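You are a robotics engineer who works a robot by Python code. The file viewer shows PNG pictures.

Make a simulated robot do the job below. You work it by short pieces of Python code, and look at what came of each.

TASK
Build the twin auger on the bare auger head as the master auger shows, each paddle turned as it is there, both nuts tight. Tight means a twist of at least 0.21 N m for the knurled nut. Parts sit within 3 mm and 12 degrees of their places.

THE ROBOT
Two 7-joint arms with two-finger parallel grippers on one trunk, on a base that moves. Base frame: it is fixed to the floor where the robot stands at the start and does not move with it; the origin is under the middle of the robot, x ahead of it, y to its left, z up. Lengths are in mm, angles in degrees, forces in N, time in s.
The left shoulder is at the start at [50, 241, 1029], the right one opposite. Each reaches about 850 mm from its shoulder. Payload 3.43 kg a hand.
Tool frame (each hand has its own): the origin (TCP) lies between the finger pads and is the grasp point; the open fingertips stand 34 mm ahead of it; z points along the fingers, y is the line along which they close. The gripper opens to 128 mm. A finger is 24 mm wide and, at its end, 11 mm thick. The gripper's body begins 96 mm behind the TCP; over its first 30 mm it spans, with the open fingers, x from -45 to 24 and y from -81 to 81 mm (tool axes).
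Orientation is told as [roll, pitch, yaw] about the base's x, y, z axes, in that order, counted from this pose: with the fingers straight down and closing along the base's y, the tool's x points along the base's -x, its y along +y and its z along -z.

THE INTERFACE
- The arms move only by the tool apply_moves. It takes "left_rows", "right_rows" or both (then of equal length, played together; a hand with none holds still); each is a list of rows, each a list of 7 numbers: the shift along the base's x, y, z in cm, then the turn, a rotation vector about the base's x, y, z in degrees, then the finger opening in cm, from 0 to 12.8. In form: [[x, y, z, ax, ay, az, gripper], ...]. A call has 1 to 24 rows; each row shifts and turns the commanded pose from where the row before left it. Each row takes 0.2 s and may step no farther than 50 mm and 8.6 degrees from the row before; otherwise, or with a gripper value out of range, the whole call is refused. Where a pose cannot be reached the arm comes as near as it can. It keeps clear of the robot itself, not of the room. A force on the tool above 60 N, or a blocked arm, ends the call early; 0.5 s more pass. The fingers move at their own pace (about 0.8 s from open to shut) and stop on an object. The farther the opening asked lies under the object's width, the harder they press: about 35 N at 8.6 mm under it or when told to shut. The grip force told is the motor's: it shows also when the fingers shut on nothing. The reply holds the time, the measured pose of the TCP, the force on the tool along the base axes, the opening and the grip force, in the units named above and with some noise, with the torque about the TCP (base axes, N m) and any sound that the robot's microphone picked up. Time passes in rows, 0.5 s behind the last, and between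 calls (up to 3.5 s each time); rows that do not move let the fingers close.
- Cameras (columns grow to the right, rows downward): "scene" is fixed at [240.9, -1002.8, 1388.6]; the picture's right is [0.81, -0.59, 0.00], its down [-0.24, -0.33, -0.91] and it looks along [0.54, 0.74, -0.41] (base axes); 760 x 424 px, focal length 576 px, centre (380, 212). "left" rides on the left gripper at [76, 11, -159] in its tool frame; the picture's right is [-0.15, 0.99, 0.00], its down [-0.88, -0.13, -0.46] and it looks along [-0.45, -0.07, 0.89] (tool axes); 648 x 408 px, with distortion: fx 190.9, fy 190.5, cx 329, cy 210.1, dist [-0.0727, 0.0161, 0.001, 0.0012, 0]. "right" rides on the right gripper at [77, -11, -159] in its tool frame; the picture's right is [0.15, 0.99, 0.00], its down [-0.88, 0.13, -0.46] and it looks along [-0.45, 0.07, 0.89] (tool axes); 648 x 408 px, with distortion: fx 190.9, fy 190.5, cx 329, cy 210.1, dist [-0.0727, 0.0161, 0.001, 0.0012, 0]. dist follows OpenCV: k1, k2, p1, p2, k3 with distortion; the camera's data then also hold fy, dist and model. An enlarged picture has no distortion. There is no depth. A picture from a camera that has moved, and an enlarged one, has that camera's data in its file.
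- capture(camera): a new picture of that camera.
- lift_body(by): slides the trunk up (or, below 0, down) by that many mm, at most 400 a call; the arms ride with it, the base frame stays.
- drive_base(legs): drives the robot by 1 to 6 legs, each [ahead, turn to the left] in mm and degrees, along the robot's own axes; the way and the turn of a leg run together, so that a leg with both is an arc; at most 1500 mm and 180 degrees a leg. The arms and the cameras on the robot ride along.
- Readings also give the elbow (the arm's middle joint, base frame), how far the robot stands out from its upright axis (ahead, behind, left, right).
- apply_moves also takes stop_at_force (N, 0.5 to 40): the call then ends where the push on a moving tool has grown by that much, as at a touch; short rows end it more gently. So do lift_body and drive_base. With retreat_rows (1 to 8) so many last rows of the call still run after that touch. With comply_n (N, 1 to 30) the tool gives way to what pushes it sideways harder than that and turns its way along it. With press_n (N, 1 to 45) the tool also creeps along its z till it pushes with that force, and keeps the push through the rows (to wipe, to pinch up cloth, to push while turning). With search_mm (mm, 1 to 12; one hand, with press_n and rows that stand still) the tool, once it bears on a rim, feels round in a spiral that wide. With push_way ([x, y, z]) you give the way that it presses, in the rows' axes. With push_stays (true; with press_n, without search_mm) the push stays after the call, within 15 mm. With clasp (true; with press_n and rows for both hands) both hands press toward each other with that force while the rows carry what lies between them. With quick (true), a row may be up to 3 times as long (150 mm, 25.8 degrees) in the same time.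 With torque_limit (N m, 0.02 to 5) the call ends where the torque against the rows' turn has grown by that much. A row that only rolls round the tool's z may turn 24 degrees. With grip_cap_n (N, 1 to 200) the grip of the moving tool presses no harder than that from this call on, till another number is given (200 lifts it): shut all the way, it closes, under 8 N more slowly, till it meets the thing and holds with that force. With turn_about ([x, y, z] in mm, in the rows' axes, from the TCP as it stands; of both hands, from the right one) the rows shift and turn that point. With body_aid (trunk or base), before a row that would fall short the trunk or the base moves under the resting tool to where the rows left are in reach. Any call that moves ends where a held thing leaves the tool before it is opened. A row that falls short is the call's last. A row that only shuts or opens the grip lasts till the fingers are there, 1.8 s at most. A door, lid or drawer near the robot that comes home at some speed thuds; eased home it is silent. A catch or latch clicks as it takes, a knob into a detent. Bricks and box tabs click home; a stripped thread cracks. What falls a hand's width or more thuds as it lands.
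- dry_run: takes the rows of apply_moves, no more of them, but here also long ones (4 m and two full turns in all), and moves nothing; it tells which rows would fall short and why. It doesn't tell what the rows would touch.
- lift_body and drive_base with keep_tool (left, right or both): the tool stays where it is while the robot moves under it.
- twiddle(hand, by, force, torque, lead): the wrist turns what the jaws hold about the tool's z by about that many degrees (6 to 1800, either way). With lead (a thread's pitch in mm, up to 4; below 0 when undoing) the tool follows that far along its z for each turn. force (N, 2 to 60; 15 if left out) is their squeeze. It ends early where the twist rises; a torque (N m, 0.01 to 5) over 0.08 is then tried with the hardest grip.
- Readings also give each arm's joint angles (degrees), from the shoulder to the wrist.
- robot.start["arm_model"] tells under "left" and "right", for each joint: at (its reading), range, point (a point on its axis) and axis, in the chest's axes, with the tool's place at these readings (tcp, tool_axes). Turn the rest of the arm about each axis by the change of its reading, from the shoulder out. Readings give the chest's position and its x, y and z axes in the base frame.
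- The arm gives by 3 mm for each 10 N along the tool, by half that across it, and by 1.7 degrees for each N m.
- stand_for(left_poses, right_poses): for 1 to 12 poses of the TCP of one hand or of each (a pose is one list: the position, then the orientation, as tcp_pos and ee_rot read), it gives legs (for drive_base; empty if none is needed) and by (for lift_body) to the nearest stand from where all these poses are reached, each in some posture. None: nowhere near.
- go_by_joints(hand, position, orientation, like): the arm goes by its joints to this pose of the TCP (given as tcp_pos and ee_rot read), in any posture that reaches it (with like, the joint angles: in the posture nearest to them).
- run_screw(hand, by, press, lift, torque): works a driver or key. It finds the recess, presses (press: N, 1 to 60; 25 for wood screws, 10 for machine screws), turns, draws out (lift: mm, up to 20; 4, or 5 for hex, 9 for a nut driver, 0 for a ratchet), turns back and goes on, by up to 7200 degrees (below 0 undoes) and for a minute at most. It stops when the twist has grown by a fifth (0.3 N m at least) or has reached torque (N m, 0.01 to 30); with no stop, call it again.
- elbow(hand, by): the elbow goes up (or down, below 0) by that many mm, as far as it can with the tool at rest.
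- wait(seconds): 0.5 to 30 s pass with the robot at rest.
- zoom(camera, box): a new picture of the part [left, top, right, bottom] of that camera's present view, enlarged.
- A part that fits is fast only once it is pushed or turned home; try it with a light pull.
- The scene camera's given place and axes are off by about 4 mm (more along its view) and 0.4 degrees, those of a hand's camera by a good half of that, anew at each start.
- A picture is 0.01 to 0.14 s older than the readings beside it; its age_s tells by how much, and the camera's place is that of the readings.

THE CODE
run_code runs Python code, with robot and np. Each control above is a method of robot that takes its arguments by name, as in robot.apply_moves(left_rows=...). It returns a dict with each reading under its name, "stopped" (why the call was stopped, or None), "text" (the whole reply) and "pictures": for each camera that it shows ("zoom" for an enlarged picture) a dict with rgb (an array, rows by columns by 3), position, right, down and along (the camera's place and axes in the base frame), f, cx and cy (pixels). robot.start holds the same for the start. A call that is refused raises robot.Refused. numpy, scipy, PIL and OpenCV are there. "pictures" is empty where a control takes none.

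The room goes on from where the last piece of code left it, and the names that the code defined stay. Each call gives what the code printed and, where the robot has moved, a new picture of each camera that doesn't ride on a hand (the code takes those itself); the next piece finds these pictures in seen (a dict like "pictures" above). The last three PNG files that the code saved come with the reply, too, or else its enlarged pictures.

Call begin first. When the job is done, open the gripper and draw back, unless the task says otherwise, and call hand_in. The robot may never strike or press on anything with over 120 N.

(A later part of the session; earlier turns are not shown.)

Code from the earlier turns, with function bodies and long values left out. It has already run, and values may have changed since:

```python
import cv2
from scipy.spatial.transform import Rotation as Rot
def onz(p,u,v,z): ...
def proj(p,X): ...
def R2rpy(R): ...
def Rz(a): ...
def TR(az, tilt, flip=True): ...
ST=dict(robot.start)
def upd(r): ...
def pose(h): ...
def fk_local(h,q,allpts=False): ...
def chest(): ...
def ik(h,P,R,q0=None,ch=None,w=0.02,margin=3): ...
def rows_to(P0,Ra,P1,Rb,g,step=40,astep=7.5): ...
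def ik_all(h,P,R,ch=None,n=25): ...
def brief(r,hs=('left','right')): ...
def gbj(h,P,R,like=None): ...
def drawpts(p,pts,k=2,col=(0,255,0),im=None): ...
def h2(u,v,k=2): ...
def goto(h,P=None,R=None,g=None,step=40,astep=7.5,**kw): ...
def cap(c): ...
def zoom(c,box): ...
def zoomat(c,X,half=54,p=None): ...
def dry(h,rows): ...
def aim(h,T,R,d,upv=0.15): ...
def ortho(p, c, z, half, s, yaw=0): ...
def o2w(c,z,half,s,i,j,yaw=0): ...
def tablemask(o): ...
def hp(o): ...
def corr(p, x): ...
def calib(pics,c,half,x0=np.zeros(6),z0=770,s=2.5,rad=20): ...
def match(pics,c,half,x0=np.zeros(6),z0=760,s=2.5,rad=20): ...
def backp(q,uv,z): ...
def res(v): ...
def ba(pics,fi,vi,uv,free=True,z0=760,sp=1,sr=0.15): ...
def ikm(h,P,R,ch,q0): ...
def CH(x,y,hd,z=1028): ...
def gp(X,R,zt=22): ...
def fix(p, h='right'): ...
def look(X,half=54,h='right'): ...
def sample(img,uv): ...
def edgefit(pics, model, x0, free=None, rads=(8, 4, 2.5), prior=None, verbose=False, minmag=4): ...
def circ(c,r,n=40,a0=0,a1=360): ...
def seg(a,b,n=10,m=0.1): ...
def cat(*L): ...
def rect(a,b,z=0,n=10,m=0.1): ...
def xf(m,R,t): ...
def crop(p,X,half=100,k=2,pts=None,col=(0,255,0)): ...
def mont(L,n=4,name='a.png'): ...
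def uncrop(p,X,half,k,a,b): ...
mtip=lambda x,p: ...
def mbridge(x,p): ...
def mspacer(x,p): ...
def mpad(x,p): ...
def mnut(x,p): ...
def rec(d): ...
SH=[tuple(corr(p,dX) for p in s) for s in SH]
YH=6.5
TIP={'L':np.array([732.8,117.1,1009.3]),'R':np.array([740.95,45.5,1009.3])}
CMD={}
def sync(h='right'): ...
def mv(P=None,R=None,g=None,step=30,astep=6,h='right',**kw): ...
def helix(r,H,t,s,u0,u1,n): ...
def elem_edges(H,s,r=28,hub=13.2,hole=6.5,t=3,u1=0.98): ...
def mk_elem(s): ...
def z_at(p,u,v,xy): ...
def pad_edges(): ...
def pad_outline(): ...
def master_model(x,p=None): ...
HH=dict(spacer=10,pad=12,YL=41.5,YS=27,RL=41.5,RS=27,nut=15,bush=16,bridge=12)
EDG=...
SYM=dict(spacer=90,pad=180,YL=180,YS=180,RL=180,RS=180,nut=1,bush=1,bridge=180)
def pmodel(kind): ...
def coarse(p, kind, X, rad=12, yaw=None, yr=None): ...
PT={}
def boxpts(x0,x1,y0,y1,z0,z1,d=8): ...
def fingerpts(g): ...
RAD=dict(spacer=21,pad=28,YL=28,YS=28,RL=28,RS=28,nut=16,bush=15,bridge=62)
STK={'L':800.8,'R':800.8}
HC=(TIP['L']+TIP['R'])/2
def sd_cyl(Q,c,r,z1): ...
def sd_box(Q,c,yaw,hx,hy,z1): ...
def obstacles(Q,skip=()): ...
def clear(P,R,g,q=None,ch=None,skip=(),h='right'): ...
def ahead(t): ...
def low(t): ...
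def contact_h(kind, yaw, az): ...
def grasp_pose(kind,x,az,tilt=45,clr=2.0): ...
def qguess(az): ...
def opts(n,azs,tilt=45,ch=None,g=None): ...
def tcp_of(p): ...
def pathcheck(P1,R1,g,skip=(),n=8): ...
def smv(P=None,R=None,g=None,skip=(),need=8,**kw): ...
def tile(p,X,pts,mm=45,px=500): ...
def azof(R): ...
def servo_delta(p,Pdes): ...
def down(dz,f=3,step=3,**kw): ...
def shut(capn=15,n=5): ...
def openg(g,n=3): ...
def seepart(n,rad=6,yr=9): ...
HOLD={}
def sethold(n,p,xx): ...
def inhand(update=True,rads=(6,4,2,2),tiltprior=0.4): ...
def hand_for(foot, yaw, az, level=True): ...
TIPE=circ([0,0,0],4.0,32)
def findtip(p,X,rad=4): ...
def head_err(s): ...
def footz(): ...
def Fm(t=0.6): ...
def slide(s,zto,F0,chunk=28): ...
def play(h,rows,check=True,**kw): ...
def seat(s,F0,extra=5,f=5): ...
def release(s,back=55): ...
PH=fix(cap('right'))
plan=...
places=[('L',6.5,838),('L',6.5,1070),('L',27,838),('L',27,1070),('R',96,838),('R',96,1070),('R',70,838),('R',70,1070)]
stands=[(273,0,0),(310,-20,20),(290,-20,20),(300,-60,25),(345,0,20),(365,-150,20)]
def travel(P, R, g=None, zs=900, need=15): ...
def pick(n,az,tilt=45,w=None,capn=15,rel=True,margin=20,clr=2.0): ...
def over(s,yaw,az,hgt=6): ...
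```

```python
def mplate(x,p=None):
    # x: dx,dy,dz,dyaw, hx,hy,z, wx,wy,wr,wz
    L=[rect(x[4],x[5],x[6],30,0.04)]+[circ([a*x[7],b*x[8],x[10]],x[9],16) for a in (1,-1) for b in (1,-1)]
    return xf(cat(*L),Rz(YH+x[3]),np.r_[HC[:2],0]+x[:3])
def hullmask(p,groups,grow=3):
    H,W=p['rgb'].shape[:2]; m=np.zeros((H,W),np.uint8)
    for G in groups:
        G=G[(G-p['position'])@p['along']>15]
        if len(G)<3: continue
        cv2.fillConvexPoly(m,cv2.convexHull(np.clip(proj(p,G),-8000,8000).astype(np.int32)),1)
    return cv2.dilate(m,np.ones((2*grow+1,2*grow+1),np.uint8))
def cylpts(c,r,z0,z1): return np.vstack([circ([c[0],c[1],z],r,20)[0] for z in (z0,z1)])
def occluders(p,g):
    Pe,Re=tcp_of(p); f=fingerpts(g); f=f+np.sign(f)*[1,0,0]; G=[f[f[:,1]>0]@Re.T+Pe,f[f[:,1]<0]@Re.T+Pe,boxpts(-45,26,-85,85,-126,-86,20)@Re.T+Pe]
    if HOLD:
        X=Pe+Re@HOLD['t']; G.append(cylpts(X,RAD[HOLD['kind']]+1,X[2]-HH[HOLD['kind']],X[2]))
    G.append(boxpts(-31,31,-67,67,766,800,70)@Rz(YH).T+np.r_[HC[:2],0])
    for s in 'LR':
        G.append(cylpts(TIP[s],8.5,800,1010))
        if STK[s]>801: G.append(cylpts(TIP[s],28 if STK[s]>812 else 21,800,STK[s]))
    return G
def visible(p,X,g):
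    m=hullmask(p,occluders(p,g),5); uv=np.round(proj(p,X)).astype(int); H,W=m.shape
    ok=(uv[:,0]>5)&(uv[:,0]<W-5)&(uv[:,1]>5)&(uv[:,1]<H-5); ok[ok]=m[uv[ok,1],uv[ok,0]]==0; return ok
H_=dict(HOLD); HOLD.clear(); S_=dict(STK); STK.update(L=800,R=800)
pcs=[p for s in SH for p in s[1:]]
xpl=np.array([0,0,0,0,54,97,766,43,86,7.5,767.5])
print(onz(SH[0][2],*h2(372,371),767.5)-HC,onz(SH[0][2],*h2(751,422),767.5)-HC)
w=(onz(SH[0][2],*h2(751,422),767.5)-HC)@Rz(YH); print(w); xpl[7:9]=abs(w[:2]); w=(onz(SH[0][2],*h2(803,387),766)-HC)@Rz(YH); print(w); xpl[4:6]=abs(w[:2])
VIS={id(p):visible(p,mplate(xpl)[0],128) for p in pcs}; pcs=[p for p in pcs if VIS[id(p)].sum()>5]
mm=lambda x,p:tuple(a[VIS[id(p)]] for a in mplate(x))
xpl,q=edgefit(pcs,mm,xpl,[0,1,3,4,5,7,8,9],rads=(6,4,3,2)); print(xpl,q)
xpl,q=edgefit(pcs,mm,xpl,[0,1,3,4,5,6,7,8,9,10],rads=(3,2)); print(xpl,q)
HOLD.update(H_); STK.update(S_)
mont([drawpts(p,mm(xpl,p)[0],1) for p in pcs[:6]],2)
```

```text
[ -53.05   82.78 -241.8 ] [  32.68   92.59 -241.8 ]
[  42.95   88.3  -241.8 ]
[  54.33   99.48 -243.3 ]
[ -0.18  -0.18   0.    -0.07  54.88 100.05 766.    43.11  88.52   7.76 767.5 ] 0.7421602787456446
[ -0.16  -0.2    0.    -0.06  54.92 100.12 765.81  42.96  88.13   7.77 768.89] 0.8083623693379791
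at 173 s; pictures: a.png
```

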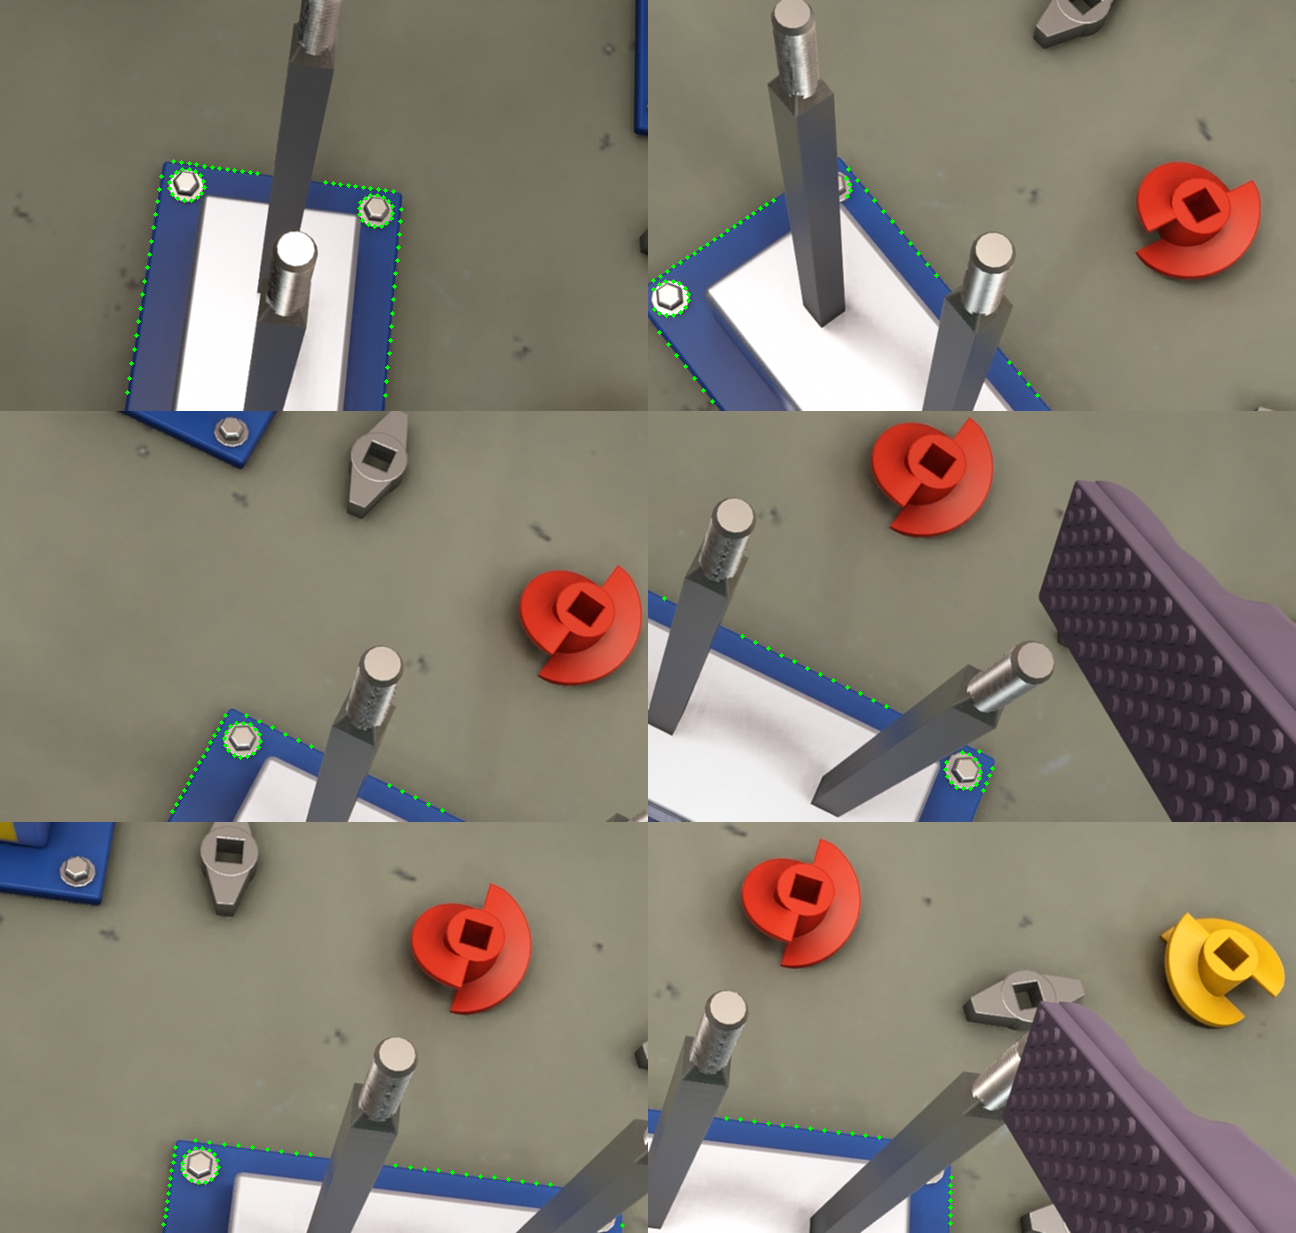

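```python
PLATE=mplate(xpl)
def locate(half=85):
    p=look(np.r_[HC[:2],766]+Rz(azof(CMD['right'][1]))@[15,0,0],half); v=visible(p,PLATE[0],ST['right_finger_gap'])
    m=lambda x,p:(PLATE[0][v]+x,PLATE[1][v])
    x,q=edgefit([p],m,np.zeros(3),[0,1],rads=(6,4,2.5,2)); N=PLATE[1][v][:,:2]; ev=np.linalg.eigvalsh(N.T@N)[0]
    return p,x,q,ev,drawpts(p,m(x,p)[0],1)
def head_err(s):
    p,off,q,ev,im=locate(); Pe,Re=tcp_of(p); txt=''
    o='L' if s=='R' else 'R'; tp=TIPE[0]+TIP[o]
    G=occluders(p,ST['right_finger_gap'])[:4]; m=hullmask(p,G,2); uv=np.round(proj(p,tp)).astype(int)
    p2=look(TIP[o]); uv=np.round(proj(p2,tp)).astype(int); m=hullmask(p2,G,2)
    if m[uv[:,1],uv[:,0]].sum()==0:
        X,q2=findtip(p2,TIP[o]); txt='tip off %s q %.2f'%((X-TIP[o])[:2],q2)
        if q2>0.8 and (q<0.5 or ev<4): off=X-TIP[o]; q=q2; ev=9
        elif q2>0.8: off=0.5*off+0.5*(X-TIP[o])
    f=Pe+Re@(HOLD['t']-HOLD['R'][:,2]*HH[HOLD['kind']]); e=f-off-TIP[s]; Rp=Re@HOLD['R']
    print('foot-tip',e,'(off',off[:2],'q %.2f ev %.0f)'%(q,ev),txt,'yaw %.1f'%np.degrees(np.arctan2(Rp[1,0],Rp[0,0])),'lean',np.degrees(Rp[:2,2]))
    return e,im,(q if ev>3 else 0)
def align(s,hgt=6,tol=0.8,first=True):
    for i in range(5):
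        e,t,q=head_err(s)
        if q<0.5: mont([t],4,'b.png'); raise RuntimeError('head not located')
        if (i>0 or not first) and np.linalg.norm(e[:2])<tol: break
        if i<4: r=mv(CMD['right'][0]+(np.array([0,0,hgt])-e)*([1,1,1] if i==0 and first else [0.8,0.8,0]),step=4)
    return e,t
def over(s,yaw,az,hgt=6):
    P,R=hand_for(TIP[s]+[0,0,25],yaw,az); print('place az %.1f'%azof(R),'rpy',R2rpy(R))
    k=HOLD['kind']; Pd=P-[0,0,TIP[s][2]+25-STK[s]]
    print('clear at the seat',clear(Pd,R,ST['right_finger_gap']+9,skip=['shaft'+s,'stack'+s,'block']))
    travel(P+[0,0,20],R); p,t0=inhand(); P,R=hand_for(TIP[s]+[0,0,20],yaw,az); r=mv(P,R,step=8)
    print('q',np.round(r['right_joint angles']))
    e,t=align(s,hgt); mont([t0,t],4,'b.png'); return e
e,t=align('L'); p,t2=inhand(); mont([t,t2])
```

```text
foot-tip [ 0.74  0.4  20.24] (off [-1.16 -0.54] q 1.00 ev 2)  yaw 6.3 lean [ 0.1  -0.12]
Traceback (most recent call last):
  File "code55", line 34, in <module>
    e,t=align('L'); p,t2=inhand(); mont([t,t2])
        ~~~~~^^^^^
  File "code55", line 23, in align
    if q<0.5: mont([t],4,'b.png'); raise RuntimeError('head not located')
                                   ^^^^^^^^^^^^^^^^^^^^^^^^^^^^^^^^^^^^^^
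RuntimeError: head not located
at 173 s; pictures: b.png
```

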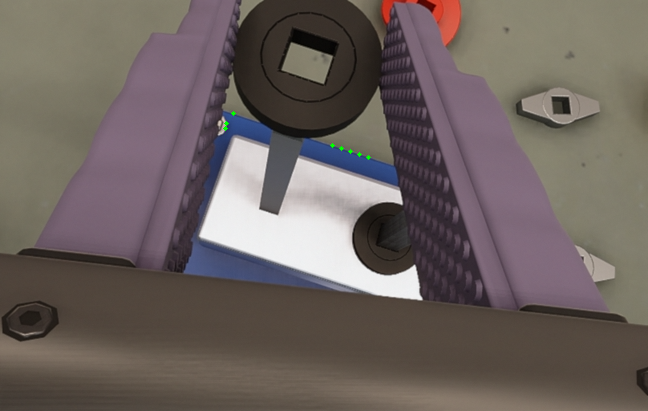

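```python
def shaft_sil(p,s,a,z0,z1=972,n=24):
    C=np.array([[i*a,j*a,0] for i in (1,-1) for j in (1,-1)])@Rz(YH).T+np.r_[TIP[s][:2],0]
    d=TIP[s][:2]-p['position'][:2]; ang=[np.arctan2(d[0]*(c[1]-p['position'][1])-d[1]*(c[0]-p['position'][0]),d@(c[:2]-p['position'][:2])) for c in C]
    return cat(*[seg(C[i]+[0,0,z0],C[i]+[0,0,z1],n,0.02) for i in (np.argmin(ang),np.argmax(ang))])
for s,p in (('L',SH[3][1]),('L',SH[2][1]),('L',SH[1][2]),('R',SH[1][2]),('R',SH[2][2])):
    x,q=edgefit([p],lambda x,p:xf(shaft_sil(p,s,x[2],880),np.eye(3),np.r_[x[:2],0]),[0,0,5.9],rads=(5,3,2),prior=lambda y:y[:2]*1.0); print(s,x,q)
# master plate from the views that show it
def mplate2(x): return xf(xf(PLATE,np.eye(3),-np.r_[HC[:2],0]),np.eye(3),np.r_[x[:2],0])
Lm=(PLATE[0]-np.r_[HC[:2],0])@Rz(YH); km=((Lm[:,0]<-30)&(Lm[:,1]<30))|((Lm[:,1]<-75)&(Lm[:,0]<20))
mm=lambda x,p:tuple(a[km] for a in mplate2(x))
xM,q=edgefit([SH[3][1],SH[2][1]],mm,[927,358],rads=(14,10,6,3,2)); print(xM,q)
mont([drawpts(p,mm(xM,p)[0],1) for p in (SH[3][1],SH[2][1],PH)],2)
```

```text
L [-0.02 -0.11  6.02] 1.0
L [ 0.04 -0.18  5.97] 0.9166666666666666
L [ 0.14 -0.06  5.95] 1.0
R [ 0.   -0.    5.95] 0.9375
R [-0.09 -0.29  5.99] 0.9583333333333334
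[927.48 355.43] 0.3333333333333333
at 173 s; pictures: a.png
```

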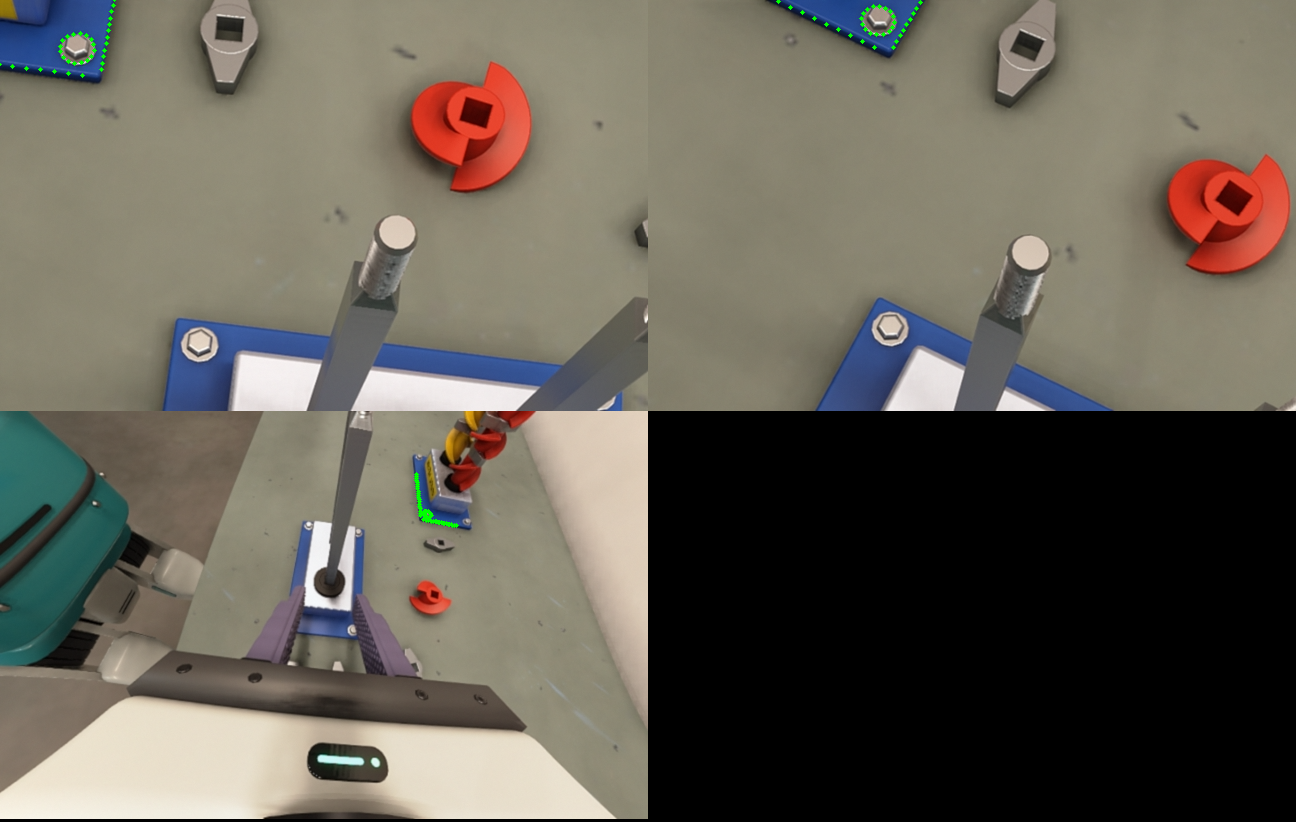

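```python
w0=Rz(YH)@[-43,-88,0]+np.r_[xM,768.9]
xw,q=edgefit([SH[3][1],SH[2][1]],lambda x,p:circ(x,7.77,20),w0,[0,1],rads=(4,3,2)); print(w0,xw,q)
MC=np.r_[(xw-Rz(YH)@[-43,-88,0])[:2],0]
MW=cat(circ(xw,7.77,16),circ(xw+Rz(YH)@[86,0,0],7.77,16))
PLATE=xf(cat(*([seg([a*xpl[4],-97,xpl[6]],[a*xpl[4],97,xpl[6]],70,0) for a in (1,-1)]+[seg([-52,a*xpl[5],xpl[6]],[52,a*xpl[5],xpl[6]],36,0) for a in (1,-1)]+[circ([a*xpl[7],b*xpl[8],xpl[10]],xpl[9],16) for a in (1,-1) for b in (1,-1)])),Rz(YH+xpl[3]),np.r_[HC[:2],0]+xpl[:3])
def unmasked(p,X,G,grow=4):
    m=hullmask(p,G,grow); uv=np.round(proj(p,X)).astype(int); H,W=m.shape
    ok=(uv[:,0]>5)&(uv[:,0]<W-5)&(uv[:,1]>5)&(uv[:,1]<H-5); ok[ok]=m[uv[ok,1],uv[ok,0]]==0; return ok
def head_err(s):
    P,R=pose('right'); p=look(P+R@HOLD['t']-[0,0,12],95); Pe,Re=tcp_of(p); G=occluders(p,ST['right_finger_gap']); o='L' if s=='R' else 'R'
    sel=lambda m,G:tuple(a[unmasked(p,m[0],G)] for a in m)
    parts=[sel(PLATE,G),sel(MW,G),sel(shaft_sil(p,s,6.0,STK[s]+4,972,30),G[:4]),sel((TIPE[0][::2]+TIP[o],TIPE[1][::2]),G[:4])]
    M=cat(*parts); m=lambda x,p:(M[0]+x,M[1])
    x,q=edgefit([p],m,np.zeros(3),[0,1,2],rads=(6,4,2.5,2),prior=lambda y:np.array([y[0]*0.3,y[1]*0.3,y[2]*2.5]))
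    f=Pe+Re@(HOLD['t']-HOLD['R'][:,2]*HH[HOLD['kind']]); e=f-x-TIP[s]; Rp=Re@HOLD['R']
    print('foot-tip',e,'(off',x,'q %.2f)'%q,[len(a[0]) for a in parts],'yaw %.1f'%np.degrees(np.arctan2(Rp[1,0],Rp[0,0])),'lean',np.degrees(Rp[:2,2]))
    return e,drawpts(p,m(x,p)[0],1),(q if len(M[0])>18 else 0)
e,t=align('L'); p,t2=inhand(); mont([t,t2])
X,q=findtip(p,TIP['L'],2); Pe,Re=tcp_of(p); print('own tip - top centre',X-(Pe+Re@HOLD['t']),q)
```

```text
[894.72 263.13 768.9 ] [894.19 262.32 768.9 ] 0.6
foot-tip [ 0.54  0.4  21.22] (off [-0.96 -0.54 -0.98] q 1.00) [16, 16, 39, 0] yaw 6.3 lean [ 0.1  -0.12]
foot-tip [-0.38 -0.01  5.68] (off [ 0.33  0.41 -0.1 ] q 1.00) [10, 16, 38, 0] yaw 6.3 lean [-0.02 -0.14]
in hand: change [ 0.05  0.02 -0.1  -0.    0.06 -0.1 ] q 0.90
own tip - top centre [  2.75  -2.27 -15.48] 0.28125
at 174 s; pictures: scene, a.png
```

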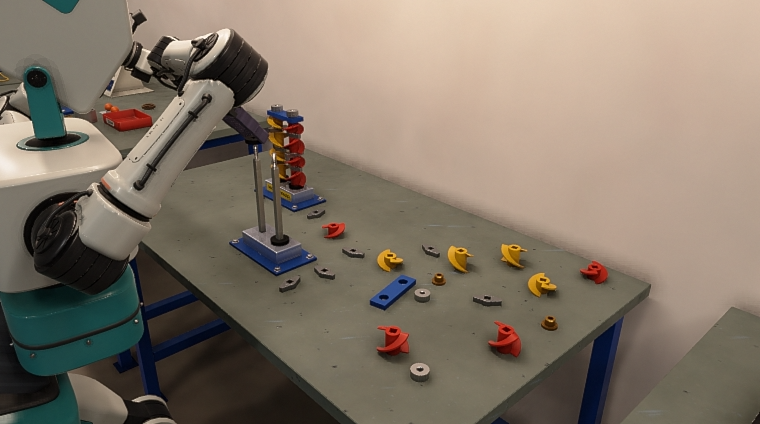

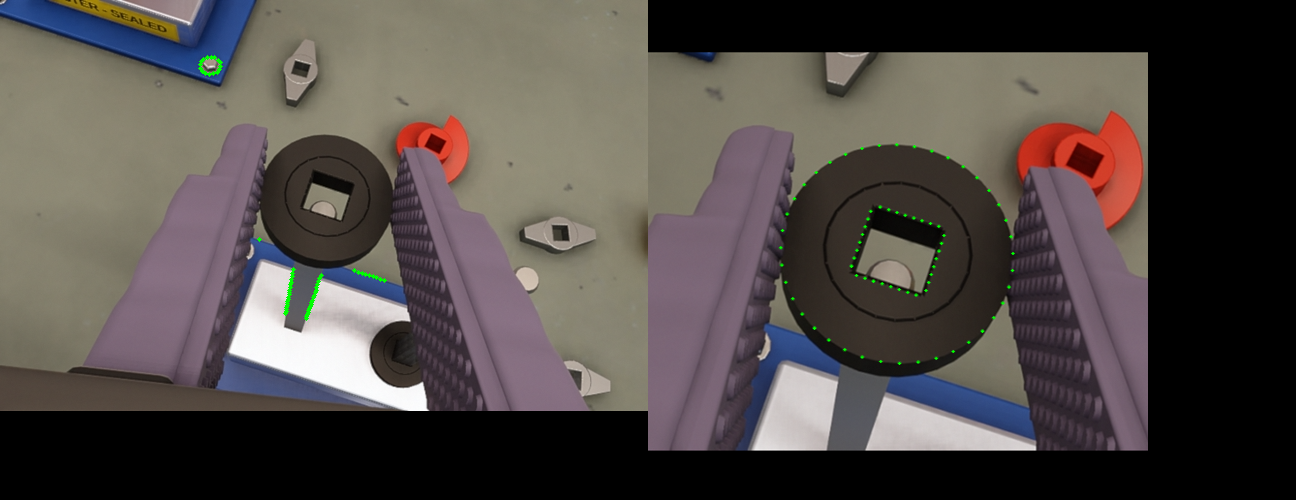

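```python
def thread(s):
    r=down(footz()-TIP[s][2]+8,f=3.5,step=2)
    if r['stopped']:
        print('blocked at the tip',footz()-TIP[s][2],r['right_contact_force'],r['right_wrist_torque']); return False
    for zt,f in ((TIP[s][2]-25,4.5),(TIP[s][2]-44,6)):
        e,t,q=head_err(s)
        c=-0.7*e[:2] if q>0.5 and np.linalg.norm(e[:2])>0.5 else np.zeros(2)
        r=mv(np.r_[CMD['right'][0][:2]+np.clip(c,-1.2,1.2),CMD['right'][0][2]-2],step=2,stop_at_force=5)
        r=down(footz()-zt,f=f,step=2.5)
        if r['stopped']:
            F,T=Fm(); print('stop at',footz()-TIP[s][2],F,T)
            r=mv(CMD['right'][0]+np.r_[np.clip(F[:2]*0.15,-1,1),0],step=2); r=down(footz()-zt,f=f+1,step=2)
            if r['stopped']: print('blocked again',footz()-TIP[s][2],Fm()); return False
    return True
def finish(s,w=0.3):
    F0=np.array([0,0,-w]); ok=True
    if footz()>STK[s]+7: ok=slide(s,STK[s]+6,F0)
    if not ok: print('slide failed'); return False
    seat(s,F0)
    if footz()-STK[s]>2.5: seat(s,F0,f=6)
    p,t=inhand(False); Pe,Re=tcp_of(p); zf=(Pe+Re@(HOLD['t']-HOLD['R'][:,2]*HH[HOLD['kind']]))[2]; print('foot by readings %.1f'%zf)
    if abs(zf-STK[s])>3.5: mont([t],4,'c.png'); print('height off'); return False
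    ok=release(s); p=look(np.r_[TIP[s][:2],STK[s]],80); mont([t,p['rgb']],4,'c.png'); return ok
if thread('L'): finish('L')
```

```text
foot-tip [-0.98  0.25 -7.08] (off [-0.63  0.12  0.07] q 0.99) [6, 16, 37, 11] yaw 6.3 lean [-0.02 -0.25]
foot-tip [  0.51  -0.74 -24.15] (off [0.14 1.07 0.06] q 0.92) [5, 16, 39, 16] yaw 6.3 lean [ 0.1  -0.27]
  foot 937.3 F [1.1 0.3 1.2] T [-0.03 -0.03 -0.03] gap 40.3 
  foot 909.3 F [0.8 0.3 0.9] T [0.05 0.02 0.02] gap 40.3 
  foot 881.3 F [-0.5 -2.1  2.2] T [-0.09 -0.02 -0.01] gap 40.3 
  foot 853.3 F [-2.8  3.   0.4] T [0.05 0.06 0.03] gap 40.3 
  foot 825.3 F [-1.2  3.3  2.1] T [ 0.15 -0.03  0.02] gap 40.3 
  foot 806.8 F [ 0.4 -0.4  1.3] T [-0.01 -0.01 -0.04] gap 40.3 
seat: foot 799.8 expected 800.8 F [ 0.4 -2.8  0.8] stop
in hand: change [-0.08 -0.05  0.11  0.27 -0.41 -0.06] q 0.67
foot by readings 800.0
opened 49.5 [0.2, 0.2, -0.6]
at 204 s; pictures: scene, c.png
```

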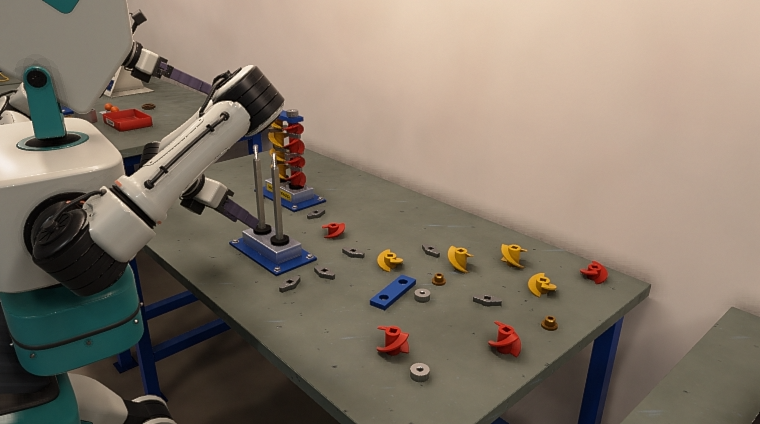

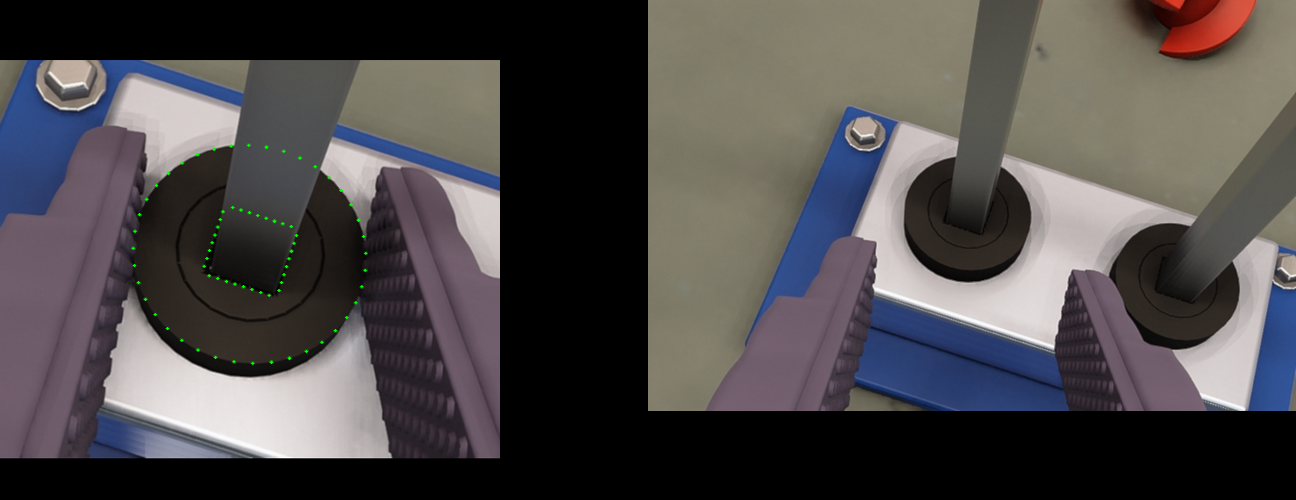

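```python
STK.update(L=810.0,R=810.0)
for dl in (15,20,25,30,35):
    P,R=grasp_pose('YL',np.r_[TIP['L'][:2],851.5,96.5],YH+dl); print(dl,contact_h('YL',96.5,YH+dl),clear(P,R,65,skip=['shaftL','stackL']))
def leave():
    P,R=CMD['right']; smv(np.r_[P[:2],1085],need=3); return smv([730,-140,1085],TR(40,45))
def seepart(n,rad=6,yr=18):
    k,x=PT[n]; z0=x[2]; p=look(x[:3]-[0,0,HH[k]/3],54 if k!='bridge' else 80)
    xx,sc=coarse(p,k,x[:3],rad,x[3] if SYM[k]>1 else 0,yr if SYM[k]>1 else 0)
    xx,q=edgefit([p],pmodel(k),xx,[0,1,2,3] if SYM[k]>1 else [0,1,2],rads=(5,3,2,2),minmag=2.5,prior=lambda y:np.array([(y[2]-z0)*0.5]))
    print(n,'seen',xx,'shift',xx-x,'score %.2f %.2f'%(sc,q))
    if q>0.45: PT[n][1]=np.r_[xx[:2],z0,xx[3]]
    return p,tile(p,xx[:3],pmodel(k)(xx,None)[0],45 if k!='bridge' else 70),q,xx
leave()
r=smv([850,-220,1000],TR(22,45))
pick('yelL1',PT['yelL1'][1][3]-90+25)
```

```text
15 36.791666666666664 (10, 'shaftR')
20 35.72222222222222 (8, 'shaftR')
25 34.65277777777778 (5, 'shaftR')
30 33.583333333333336 (2, 'shaftR')
35 32.513888888888886 (-1, 'shaftR')
Traceback (most recent call last):
  File "code59", line 6, in leave
    P,R=CMD['right']; smv(np.r_[P[:2],1085],need=3); return smv([730,-140,1085],TR(40,45))
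                                                            ~~~^^^^^^^^^^^^^^^^^^^^^^^^^^^
  File "code40", line 17, in smv
    return mv(P,R,g,**kw)
  File "code35", line 8, in mv
    r=play(h,rows_to(P0,Ra,P,R,GRIP[h],step,astep),**kw)
  File "code47", line 19, in play
    if not t.startswith('every row is in reach'): raise RuntimeError('DRY: '+t)
                                                  ^^^^^^^^^^^^^^^^^^^^^^^^^^^^^
RuntimeError: DRY: right hand would fall short: row 1, 2, 3, 4, 5, 6, 7, 8, 9 (row 1: the arm would meet the robot's body; short by 18.0 mm and 2.0 degrees; another posture of the arm reaches the last pose; with body_aid the robot looks for a place from which the rows are in reach)
at 207 s; pictures: scene
```

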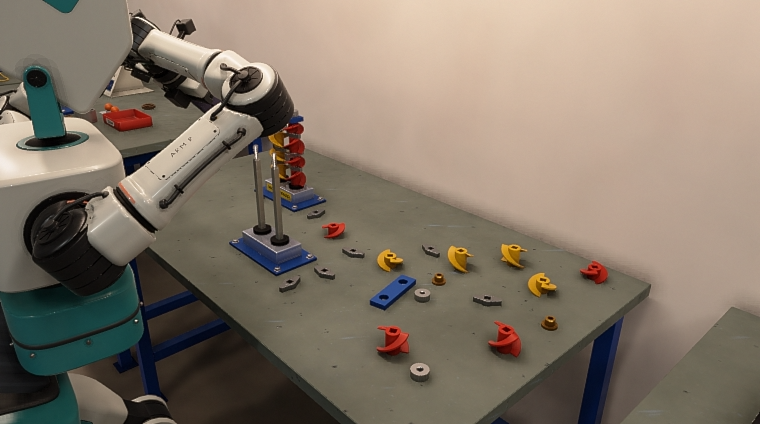

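```python
def leave():
    P,R=CMD['right']; az=azof(R)
    if P[2]<1060: smv(np.r_[P[:2]+(Rz(az)@[15,0,0])[:2],1065],need=3)
    smv(np.r_[CMD['right'][0][:2]+(Rz(az)@[40,0,0])[:2],1085]); return smv([780,-140,1085],TR(40,45))
brief(ST,['right']); print(CMD['right'][0])
leave()
r=smv([880,-220,1000],TR(22,45))
pick('yelL1',PT['yelL1'][1][3]-90+22)
```

```text
t 207.1 stop=None
 r P [666.0, 96.9, 1084.2] rot [-0.8, 45.1, -162.9] F [0.4, 0.1, -0.4] T [0.01, 0.0, 0.01] gap 49.5 gf 0.0 q [121, 4, -73, 104, -100, 96, 85]
[ 665.21   95.56 1085.  ]
far from command [ 0.55 -2.97 -4.22]
yelL1 seen [1042.63 -220.65  803.36   89.  ] shift [-0.46 -0.68  1.86  1.27] score 0.79 0.73
yelL1 seen [1042.31 -219.21  803.2    89.  ] shift [-0.32  1.45  1.7  -0.  ] score 0.80 0.67
yelL1 seen [1041.95 -219.62  802.06   89.06] shift [-0.36 -0.42  0.56  0.06] score 0.82 0.65
left to go [-1.04 -1.19 -0.42]
grip 54.7 13.3 [0.7, 0.4, 0.2]
yelL1 seen [1041.69 -218.81  802.36   89.28] shift [-0.25  0.81  0.86  0.22] score 0.79 0.66
in hand: change [-0.47 -0.14  0.7  -0.13 -0.54  0.06] q 0.61
weight [ 1.  -0.3  0.5] gap 54.7
at 223 s; pictures: scene, a.png
```

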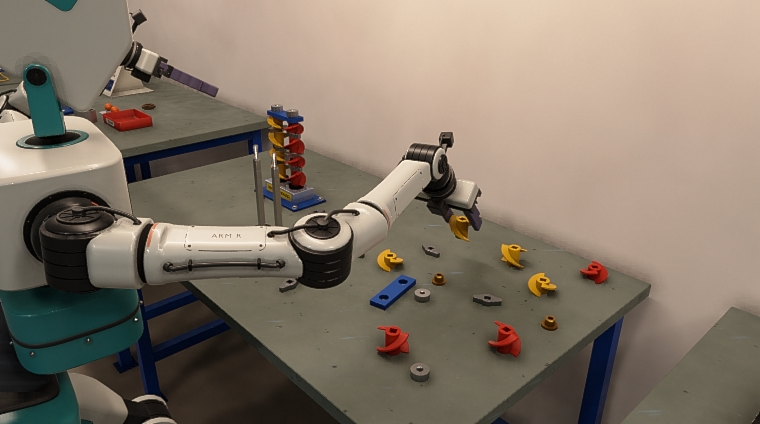

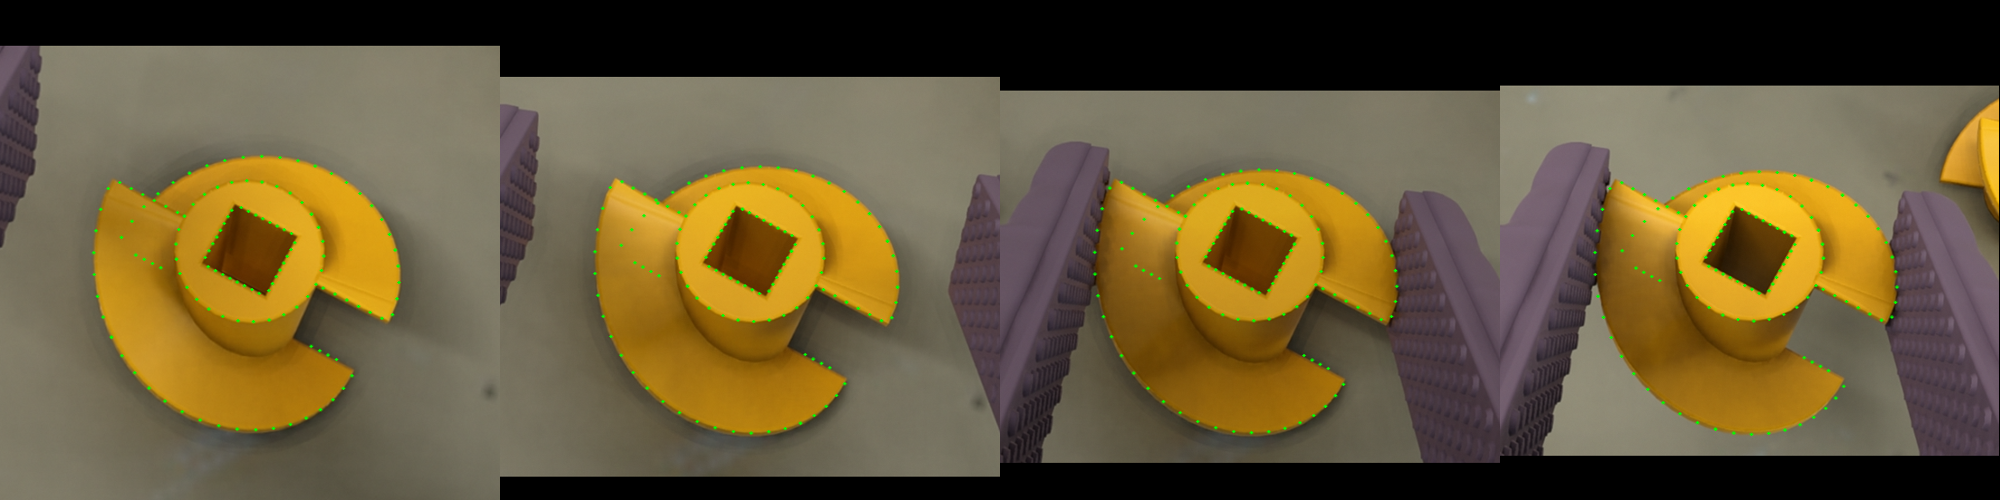

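```python
def elem_vis(H,s,cam,t=3.4,r=28,hub=13.25,hole=6.45):
    u=np.linspace(0.03,0.97,36); L=[]
    for a0 in (0,np.pi):
        a=a0-s*np.pi*u; nr=np.c_[np.cos(a),np.sin(a)]; P=np.c_[r*nr,-H*u]
        T=np.c_[s*np.sin(a)*r*np.pi,-s*np.cos(a)*r*np.pi,-H+0*u]; T/=np.linalg.norm(T,axis=1)[:,None]
        face=((cam[:2]-P[:,:2])*nr).sum(1)>0
        P[:,2]=np.where(face,np.maximum(-H,-t/2-H*u),np.minimum(0,t/2-H*u)); L.append((P,T))
    M=cat(*L); d=cam-M[0]; d/=np.linalg.norm(d,axis=1)[:,None]
    Q=M[0][:,None]+d[:,None]*np.arange(4,60,0.7)[None,:,None]; rr=np.hypot(Q[...,0],Q[...,1]); uu=((-s*np.arctan2(Q[...,1],Q[...,0]))%np.pi)/np.pi
    ins=(Q[...,2]<0)&((rr<hub+1)|((rr<r-0.3)&(abs(Q[...,2]+H*uu)<t/2+0.5))); ok=~ins.any(1)
    return cat(rect(hole,hole,0,10),circ([0,0,0],hub,36),(M[0][ok],M[1][ok]))
def inhand(update=True,rads=(6,4,2,2),tiltprior=0.4):
    k=HOLD['kind']; P,R=pose('right'); p=look(P+R@HOLD['t']-[0,0,HH[k]/4],54 if k!='bridge' else 90); Pe,Re=tcp_of(p)
    X0=Pe+Re@HOLD['t']; Rp=Re@HOLD['R']; ay=Re[:,1]; ax=np.cross(ay,[0,0,1.]); ax/=np.linalg.norm(ax)
    piv=X0-Rp[:,2]*HH[k]/2; E=EDG[k]
    if k[0] in 'YR': E=elem_vis(HH[k],1 if k[0]=='R' else -1,Rp.T@(p['position']-X0))
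    def full(x):
        D=Rot.from_rotvec(np.radians(np.array([0,0,x[3]])+x[4]*ay+x[5]*ax)).as_matrix(); return piv+D@(X0-piv)+x[:3],D@Rp
    def m(x,p): X,Rr=full(x); return xf(E,Rr,X)
    x,q=edgefit([p],m,np.zeros(6),[0,1,2,3,4,5] if SYM[k]>1 else [0,1,2,4,5],rads=rads,minmag=2.5,prior=lambda y:np.array([y[2]*0.7,y[4]*tiltprior,y[5]*2*tiltprior]))
    X,Rr=full(x); print('in hand: change',x,'q %.2f'%q,'lean',np.degrees(Rr[:2,2]))
    if update and q>0.4: HOLD['t']=Re.T@(X-Pe); HOLD['R']=Re.T@Rr
    return p,tile(p,X,m(x,p)[0],45 if k!='bridge' else 75)
p,t=inhand(); mont([t],4,'a.png')
r=smv([850,-200,950])
e=over('L',YH+90,28)
```

```text
in hand: change [ 0.88  0.15 -1.59  0.19  0.66  0.15] q 0.72 lean [-0.17  0.15]
place az 28.2 rpy [  -0.5    44.89 -152.18]
clear at the seat (8, 'shaftR')
in hand: change [ 0.09  0.07 -0.16  0.16  0.18  0.08] q 0.62 lean [-0.47 -0.39]
q [ 115.    6.  -73.   98. -104.   87.   66.]
foot-tip [ 0.55  3.25 17.65] (off [-0.06  0.14 -0.08] q 0.95) [29, 30, 5, 0] yaw 96.8 lean [-0.15 -0.01]
foot-tip [-1.74 -1.72  7.39] (off [-0.98 -0.08 -0.08] q 0.98) [22, 24, 7, 0] yaw 97.0 lean [-0.23 -0.09]
foot-tip [-1.25 -1.01  7.07] (off [ 0.68  0.46 -0.01] q 0.98) [24, 21, 7, 0] yaw 96.9 lean [-0.13 -0.04]
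foot-tip [0.51 0.08 7.5 ] (off [-0.06  0.35  0.04] q 1.00) [24, 23, 7, 0] yaw 96.9 lean [-0.1  -0.03]
at 233 s; pictures: scene, a.png, b.png
```

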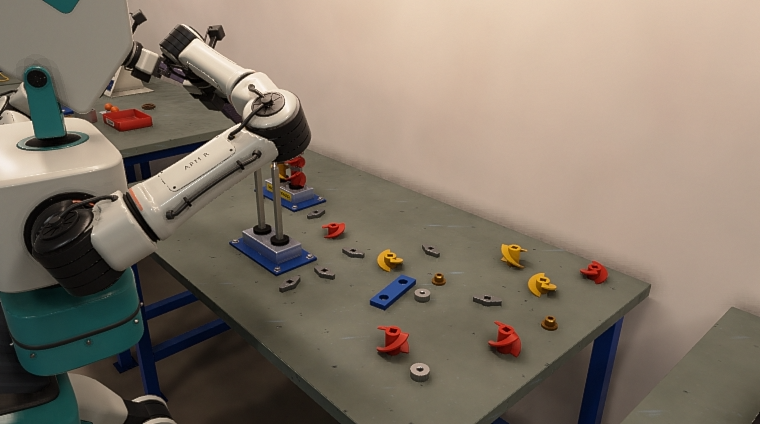

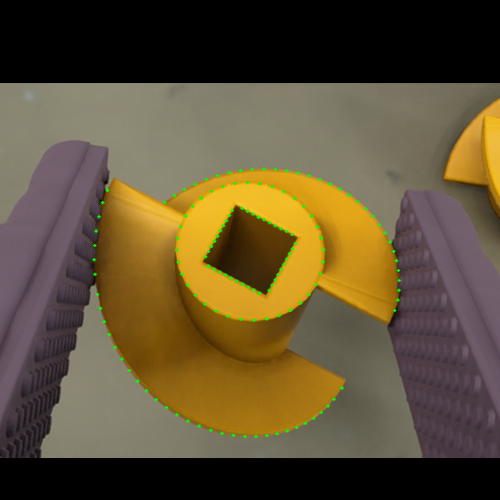

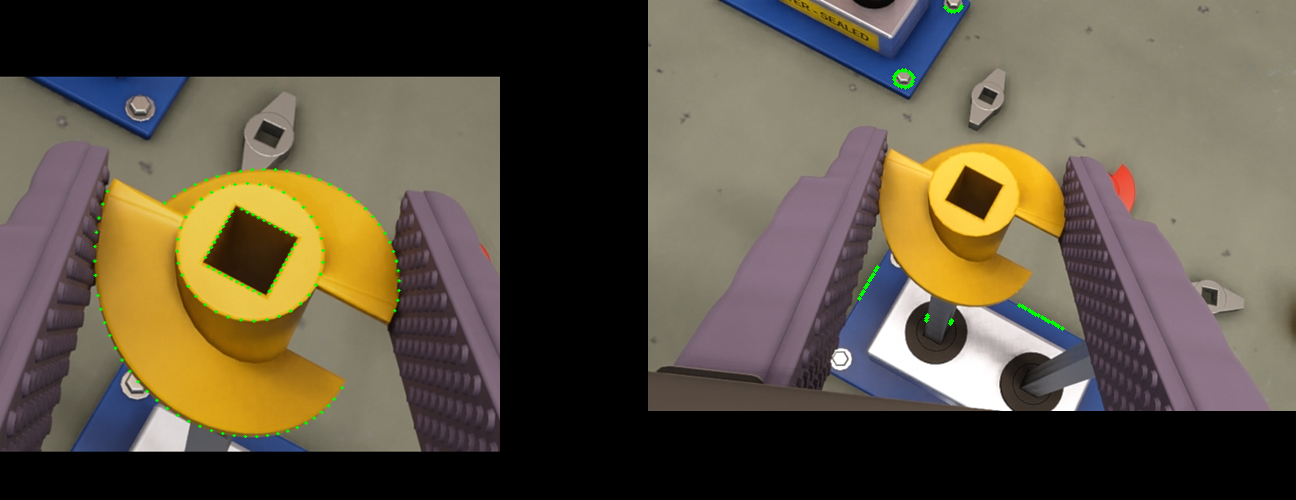

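```python
if thread('L'):
    p,t=inhand(False); mont([t],4,'a.png'); finish('L')
```

```text
foot-tip [ 1.44  0.61 -7.25] (off [0.62 0.39 0.07] q 0.93) [22, 16, 7, 0] yaw 96.9 lean [-0.17 -0.03]
foot-tip [ -0.13  -0.29 -25.69] (off [ 0.05 -0.21  0.02] q 0.91) [14, 16, 5, 0] yaw 97.0 lean [-0.15 -0.1 ]
in hand: change [-0.01 -0.02  0.01 -0.01 -0.1  -0.04] q 0.61 lean [-0.09 -0.17]
  foot 937.3 F [-0.2  0.4 -0.8] T [0.01 0.   0.01] gap 54.7 
  foot 909.3 F [ 0.8 -0.9 -0.2] T [-0.02 -0.03  0.  ] gap 54.7 
  foot 881.3 F [-0.8 -0.8  0.5] T [ 0.02  0.   -0.03] gap 54.7 
  foot 853.3 F [-0.3 -0.3 -0.8] T [-0.02  0.04 -0.01] gap 54.7 
  foot 825.3 F [-0.7 -0.8 -0.3] T [-0.01  0.03  0.02] gap 54.7 
  foot 816.0 F [ 0.4  0.5 -0.3] T [ 0.01  0.   -0.02] gap 54.7 
seat: foot 812.3 expected 810.0 F [-0.4 -1.2  0.2] stop
in hand: change [ 1.04  0.25 -1.55 -1.14  0.33  1.46] q 0.50 lean [-1.04  0.72]
foot by readings 811.7
opened 63.8 [-0.1, -0.3, -0.2]
at 260 s; pictures: scene, a.png, c.png
```

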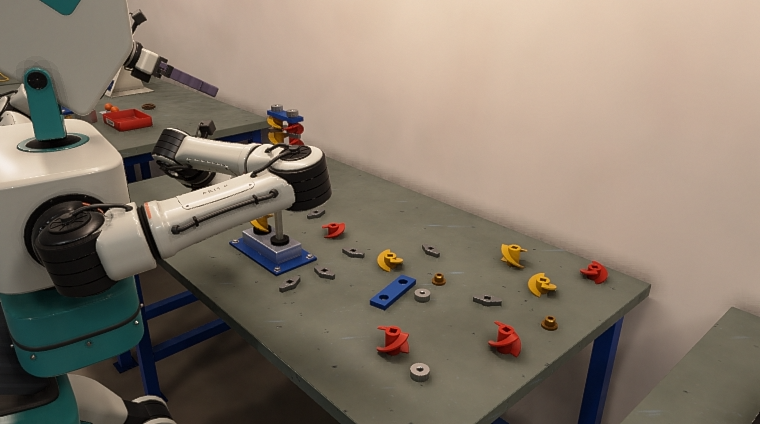

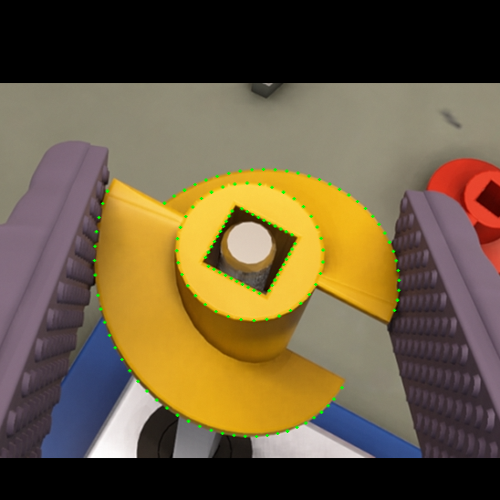

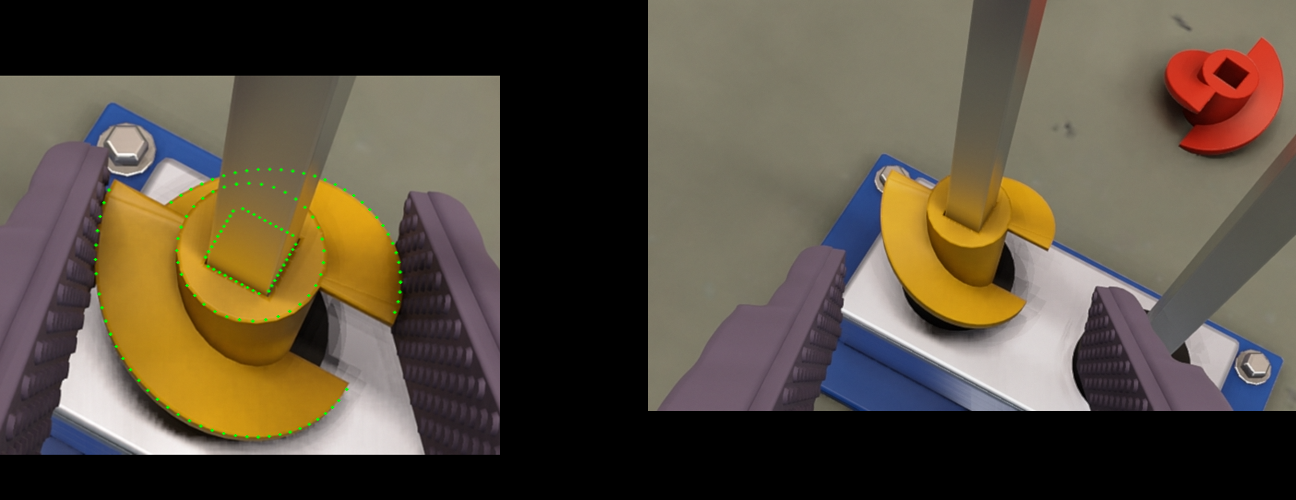

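```python
print(ST['right_elbow'])
leave()
r=smv([790,-170,1000],TR(80,45))
pick('pad3',104,w=26.5,margin=18)
```

```text
[627.1, -279.8, 1080.8]
pad3 seen [782.73 -75.98 767.52 103.67] shift [ 1.43  0.18 -4.48 -0.19] score 0.90 0.47
pad3 seen [781.64 -75.58 768.1  103.77] shift [-1.09  0.4  -3.9   0.1 ] score 0.89 0.46
pad3 seen [781.43 -73.98 766.9  104.06] shift [-0.21  1.61 -5.1   0.29] score 0.89 0.55
left to go [-0.1   0.23 -3.93]
grip 25.6 12.4 [1.0, -0.4, 2.7]
pad3 seen [781.45 -74.76 769.19 103.9 ] shift [ 0.02 -0.78 -2.81 -0.16] score 0.89 0.42
in hand: change [-0.13  1.31 -2.59  0.42  3.34  0.  ] q 0.54 lean [ 0.79 -3.14]
weight [ 0.   0.  -1.6] gap 25.6
at 279 s; pictures: scene, a.png
```

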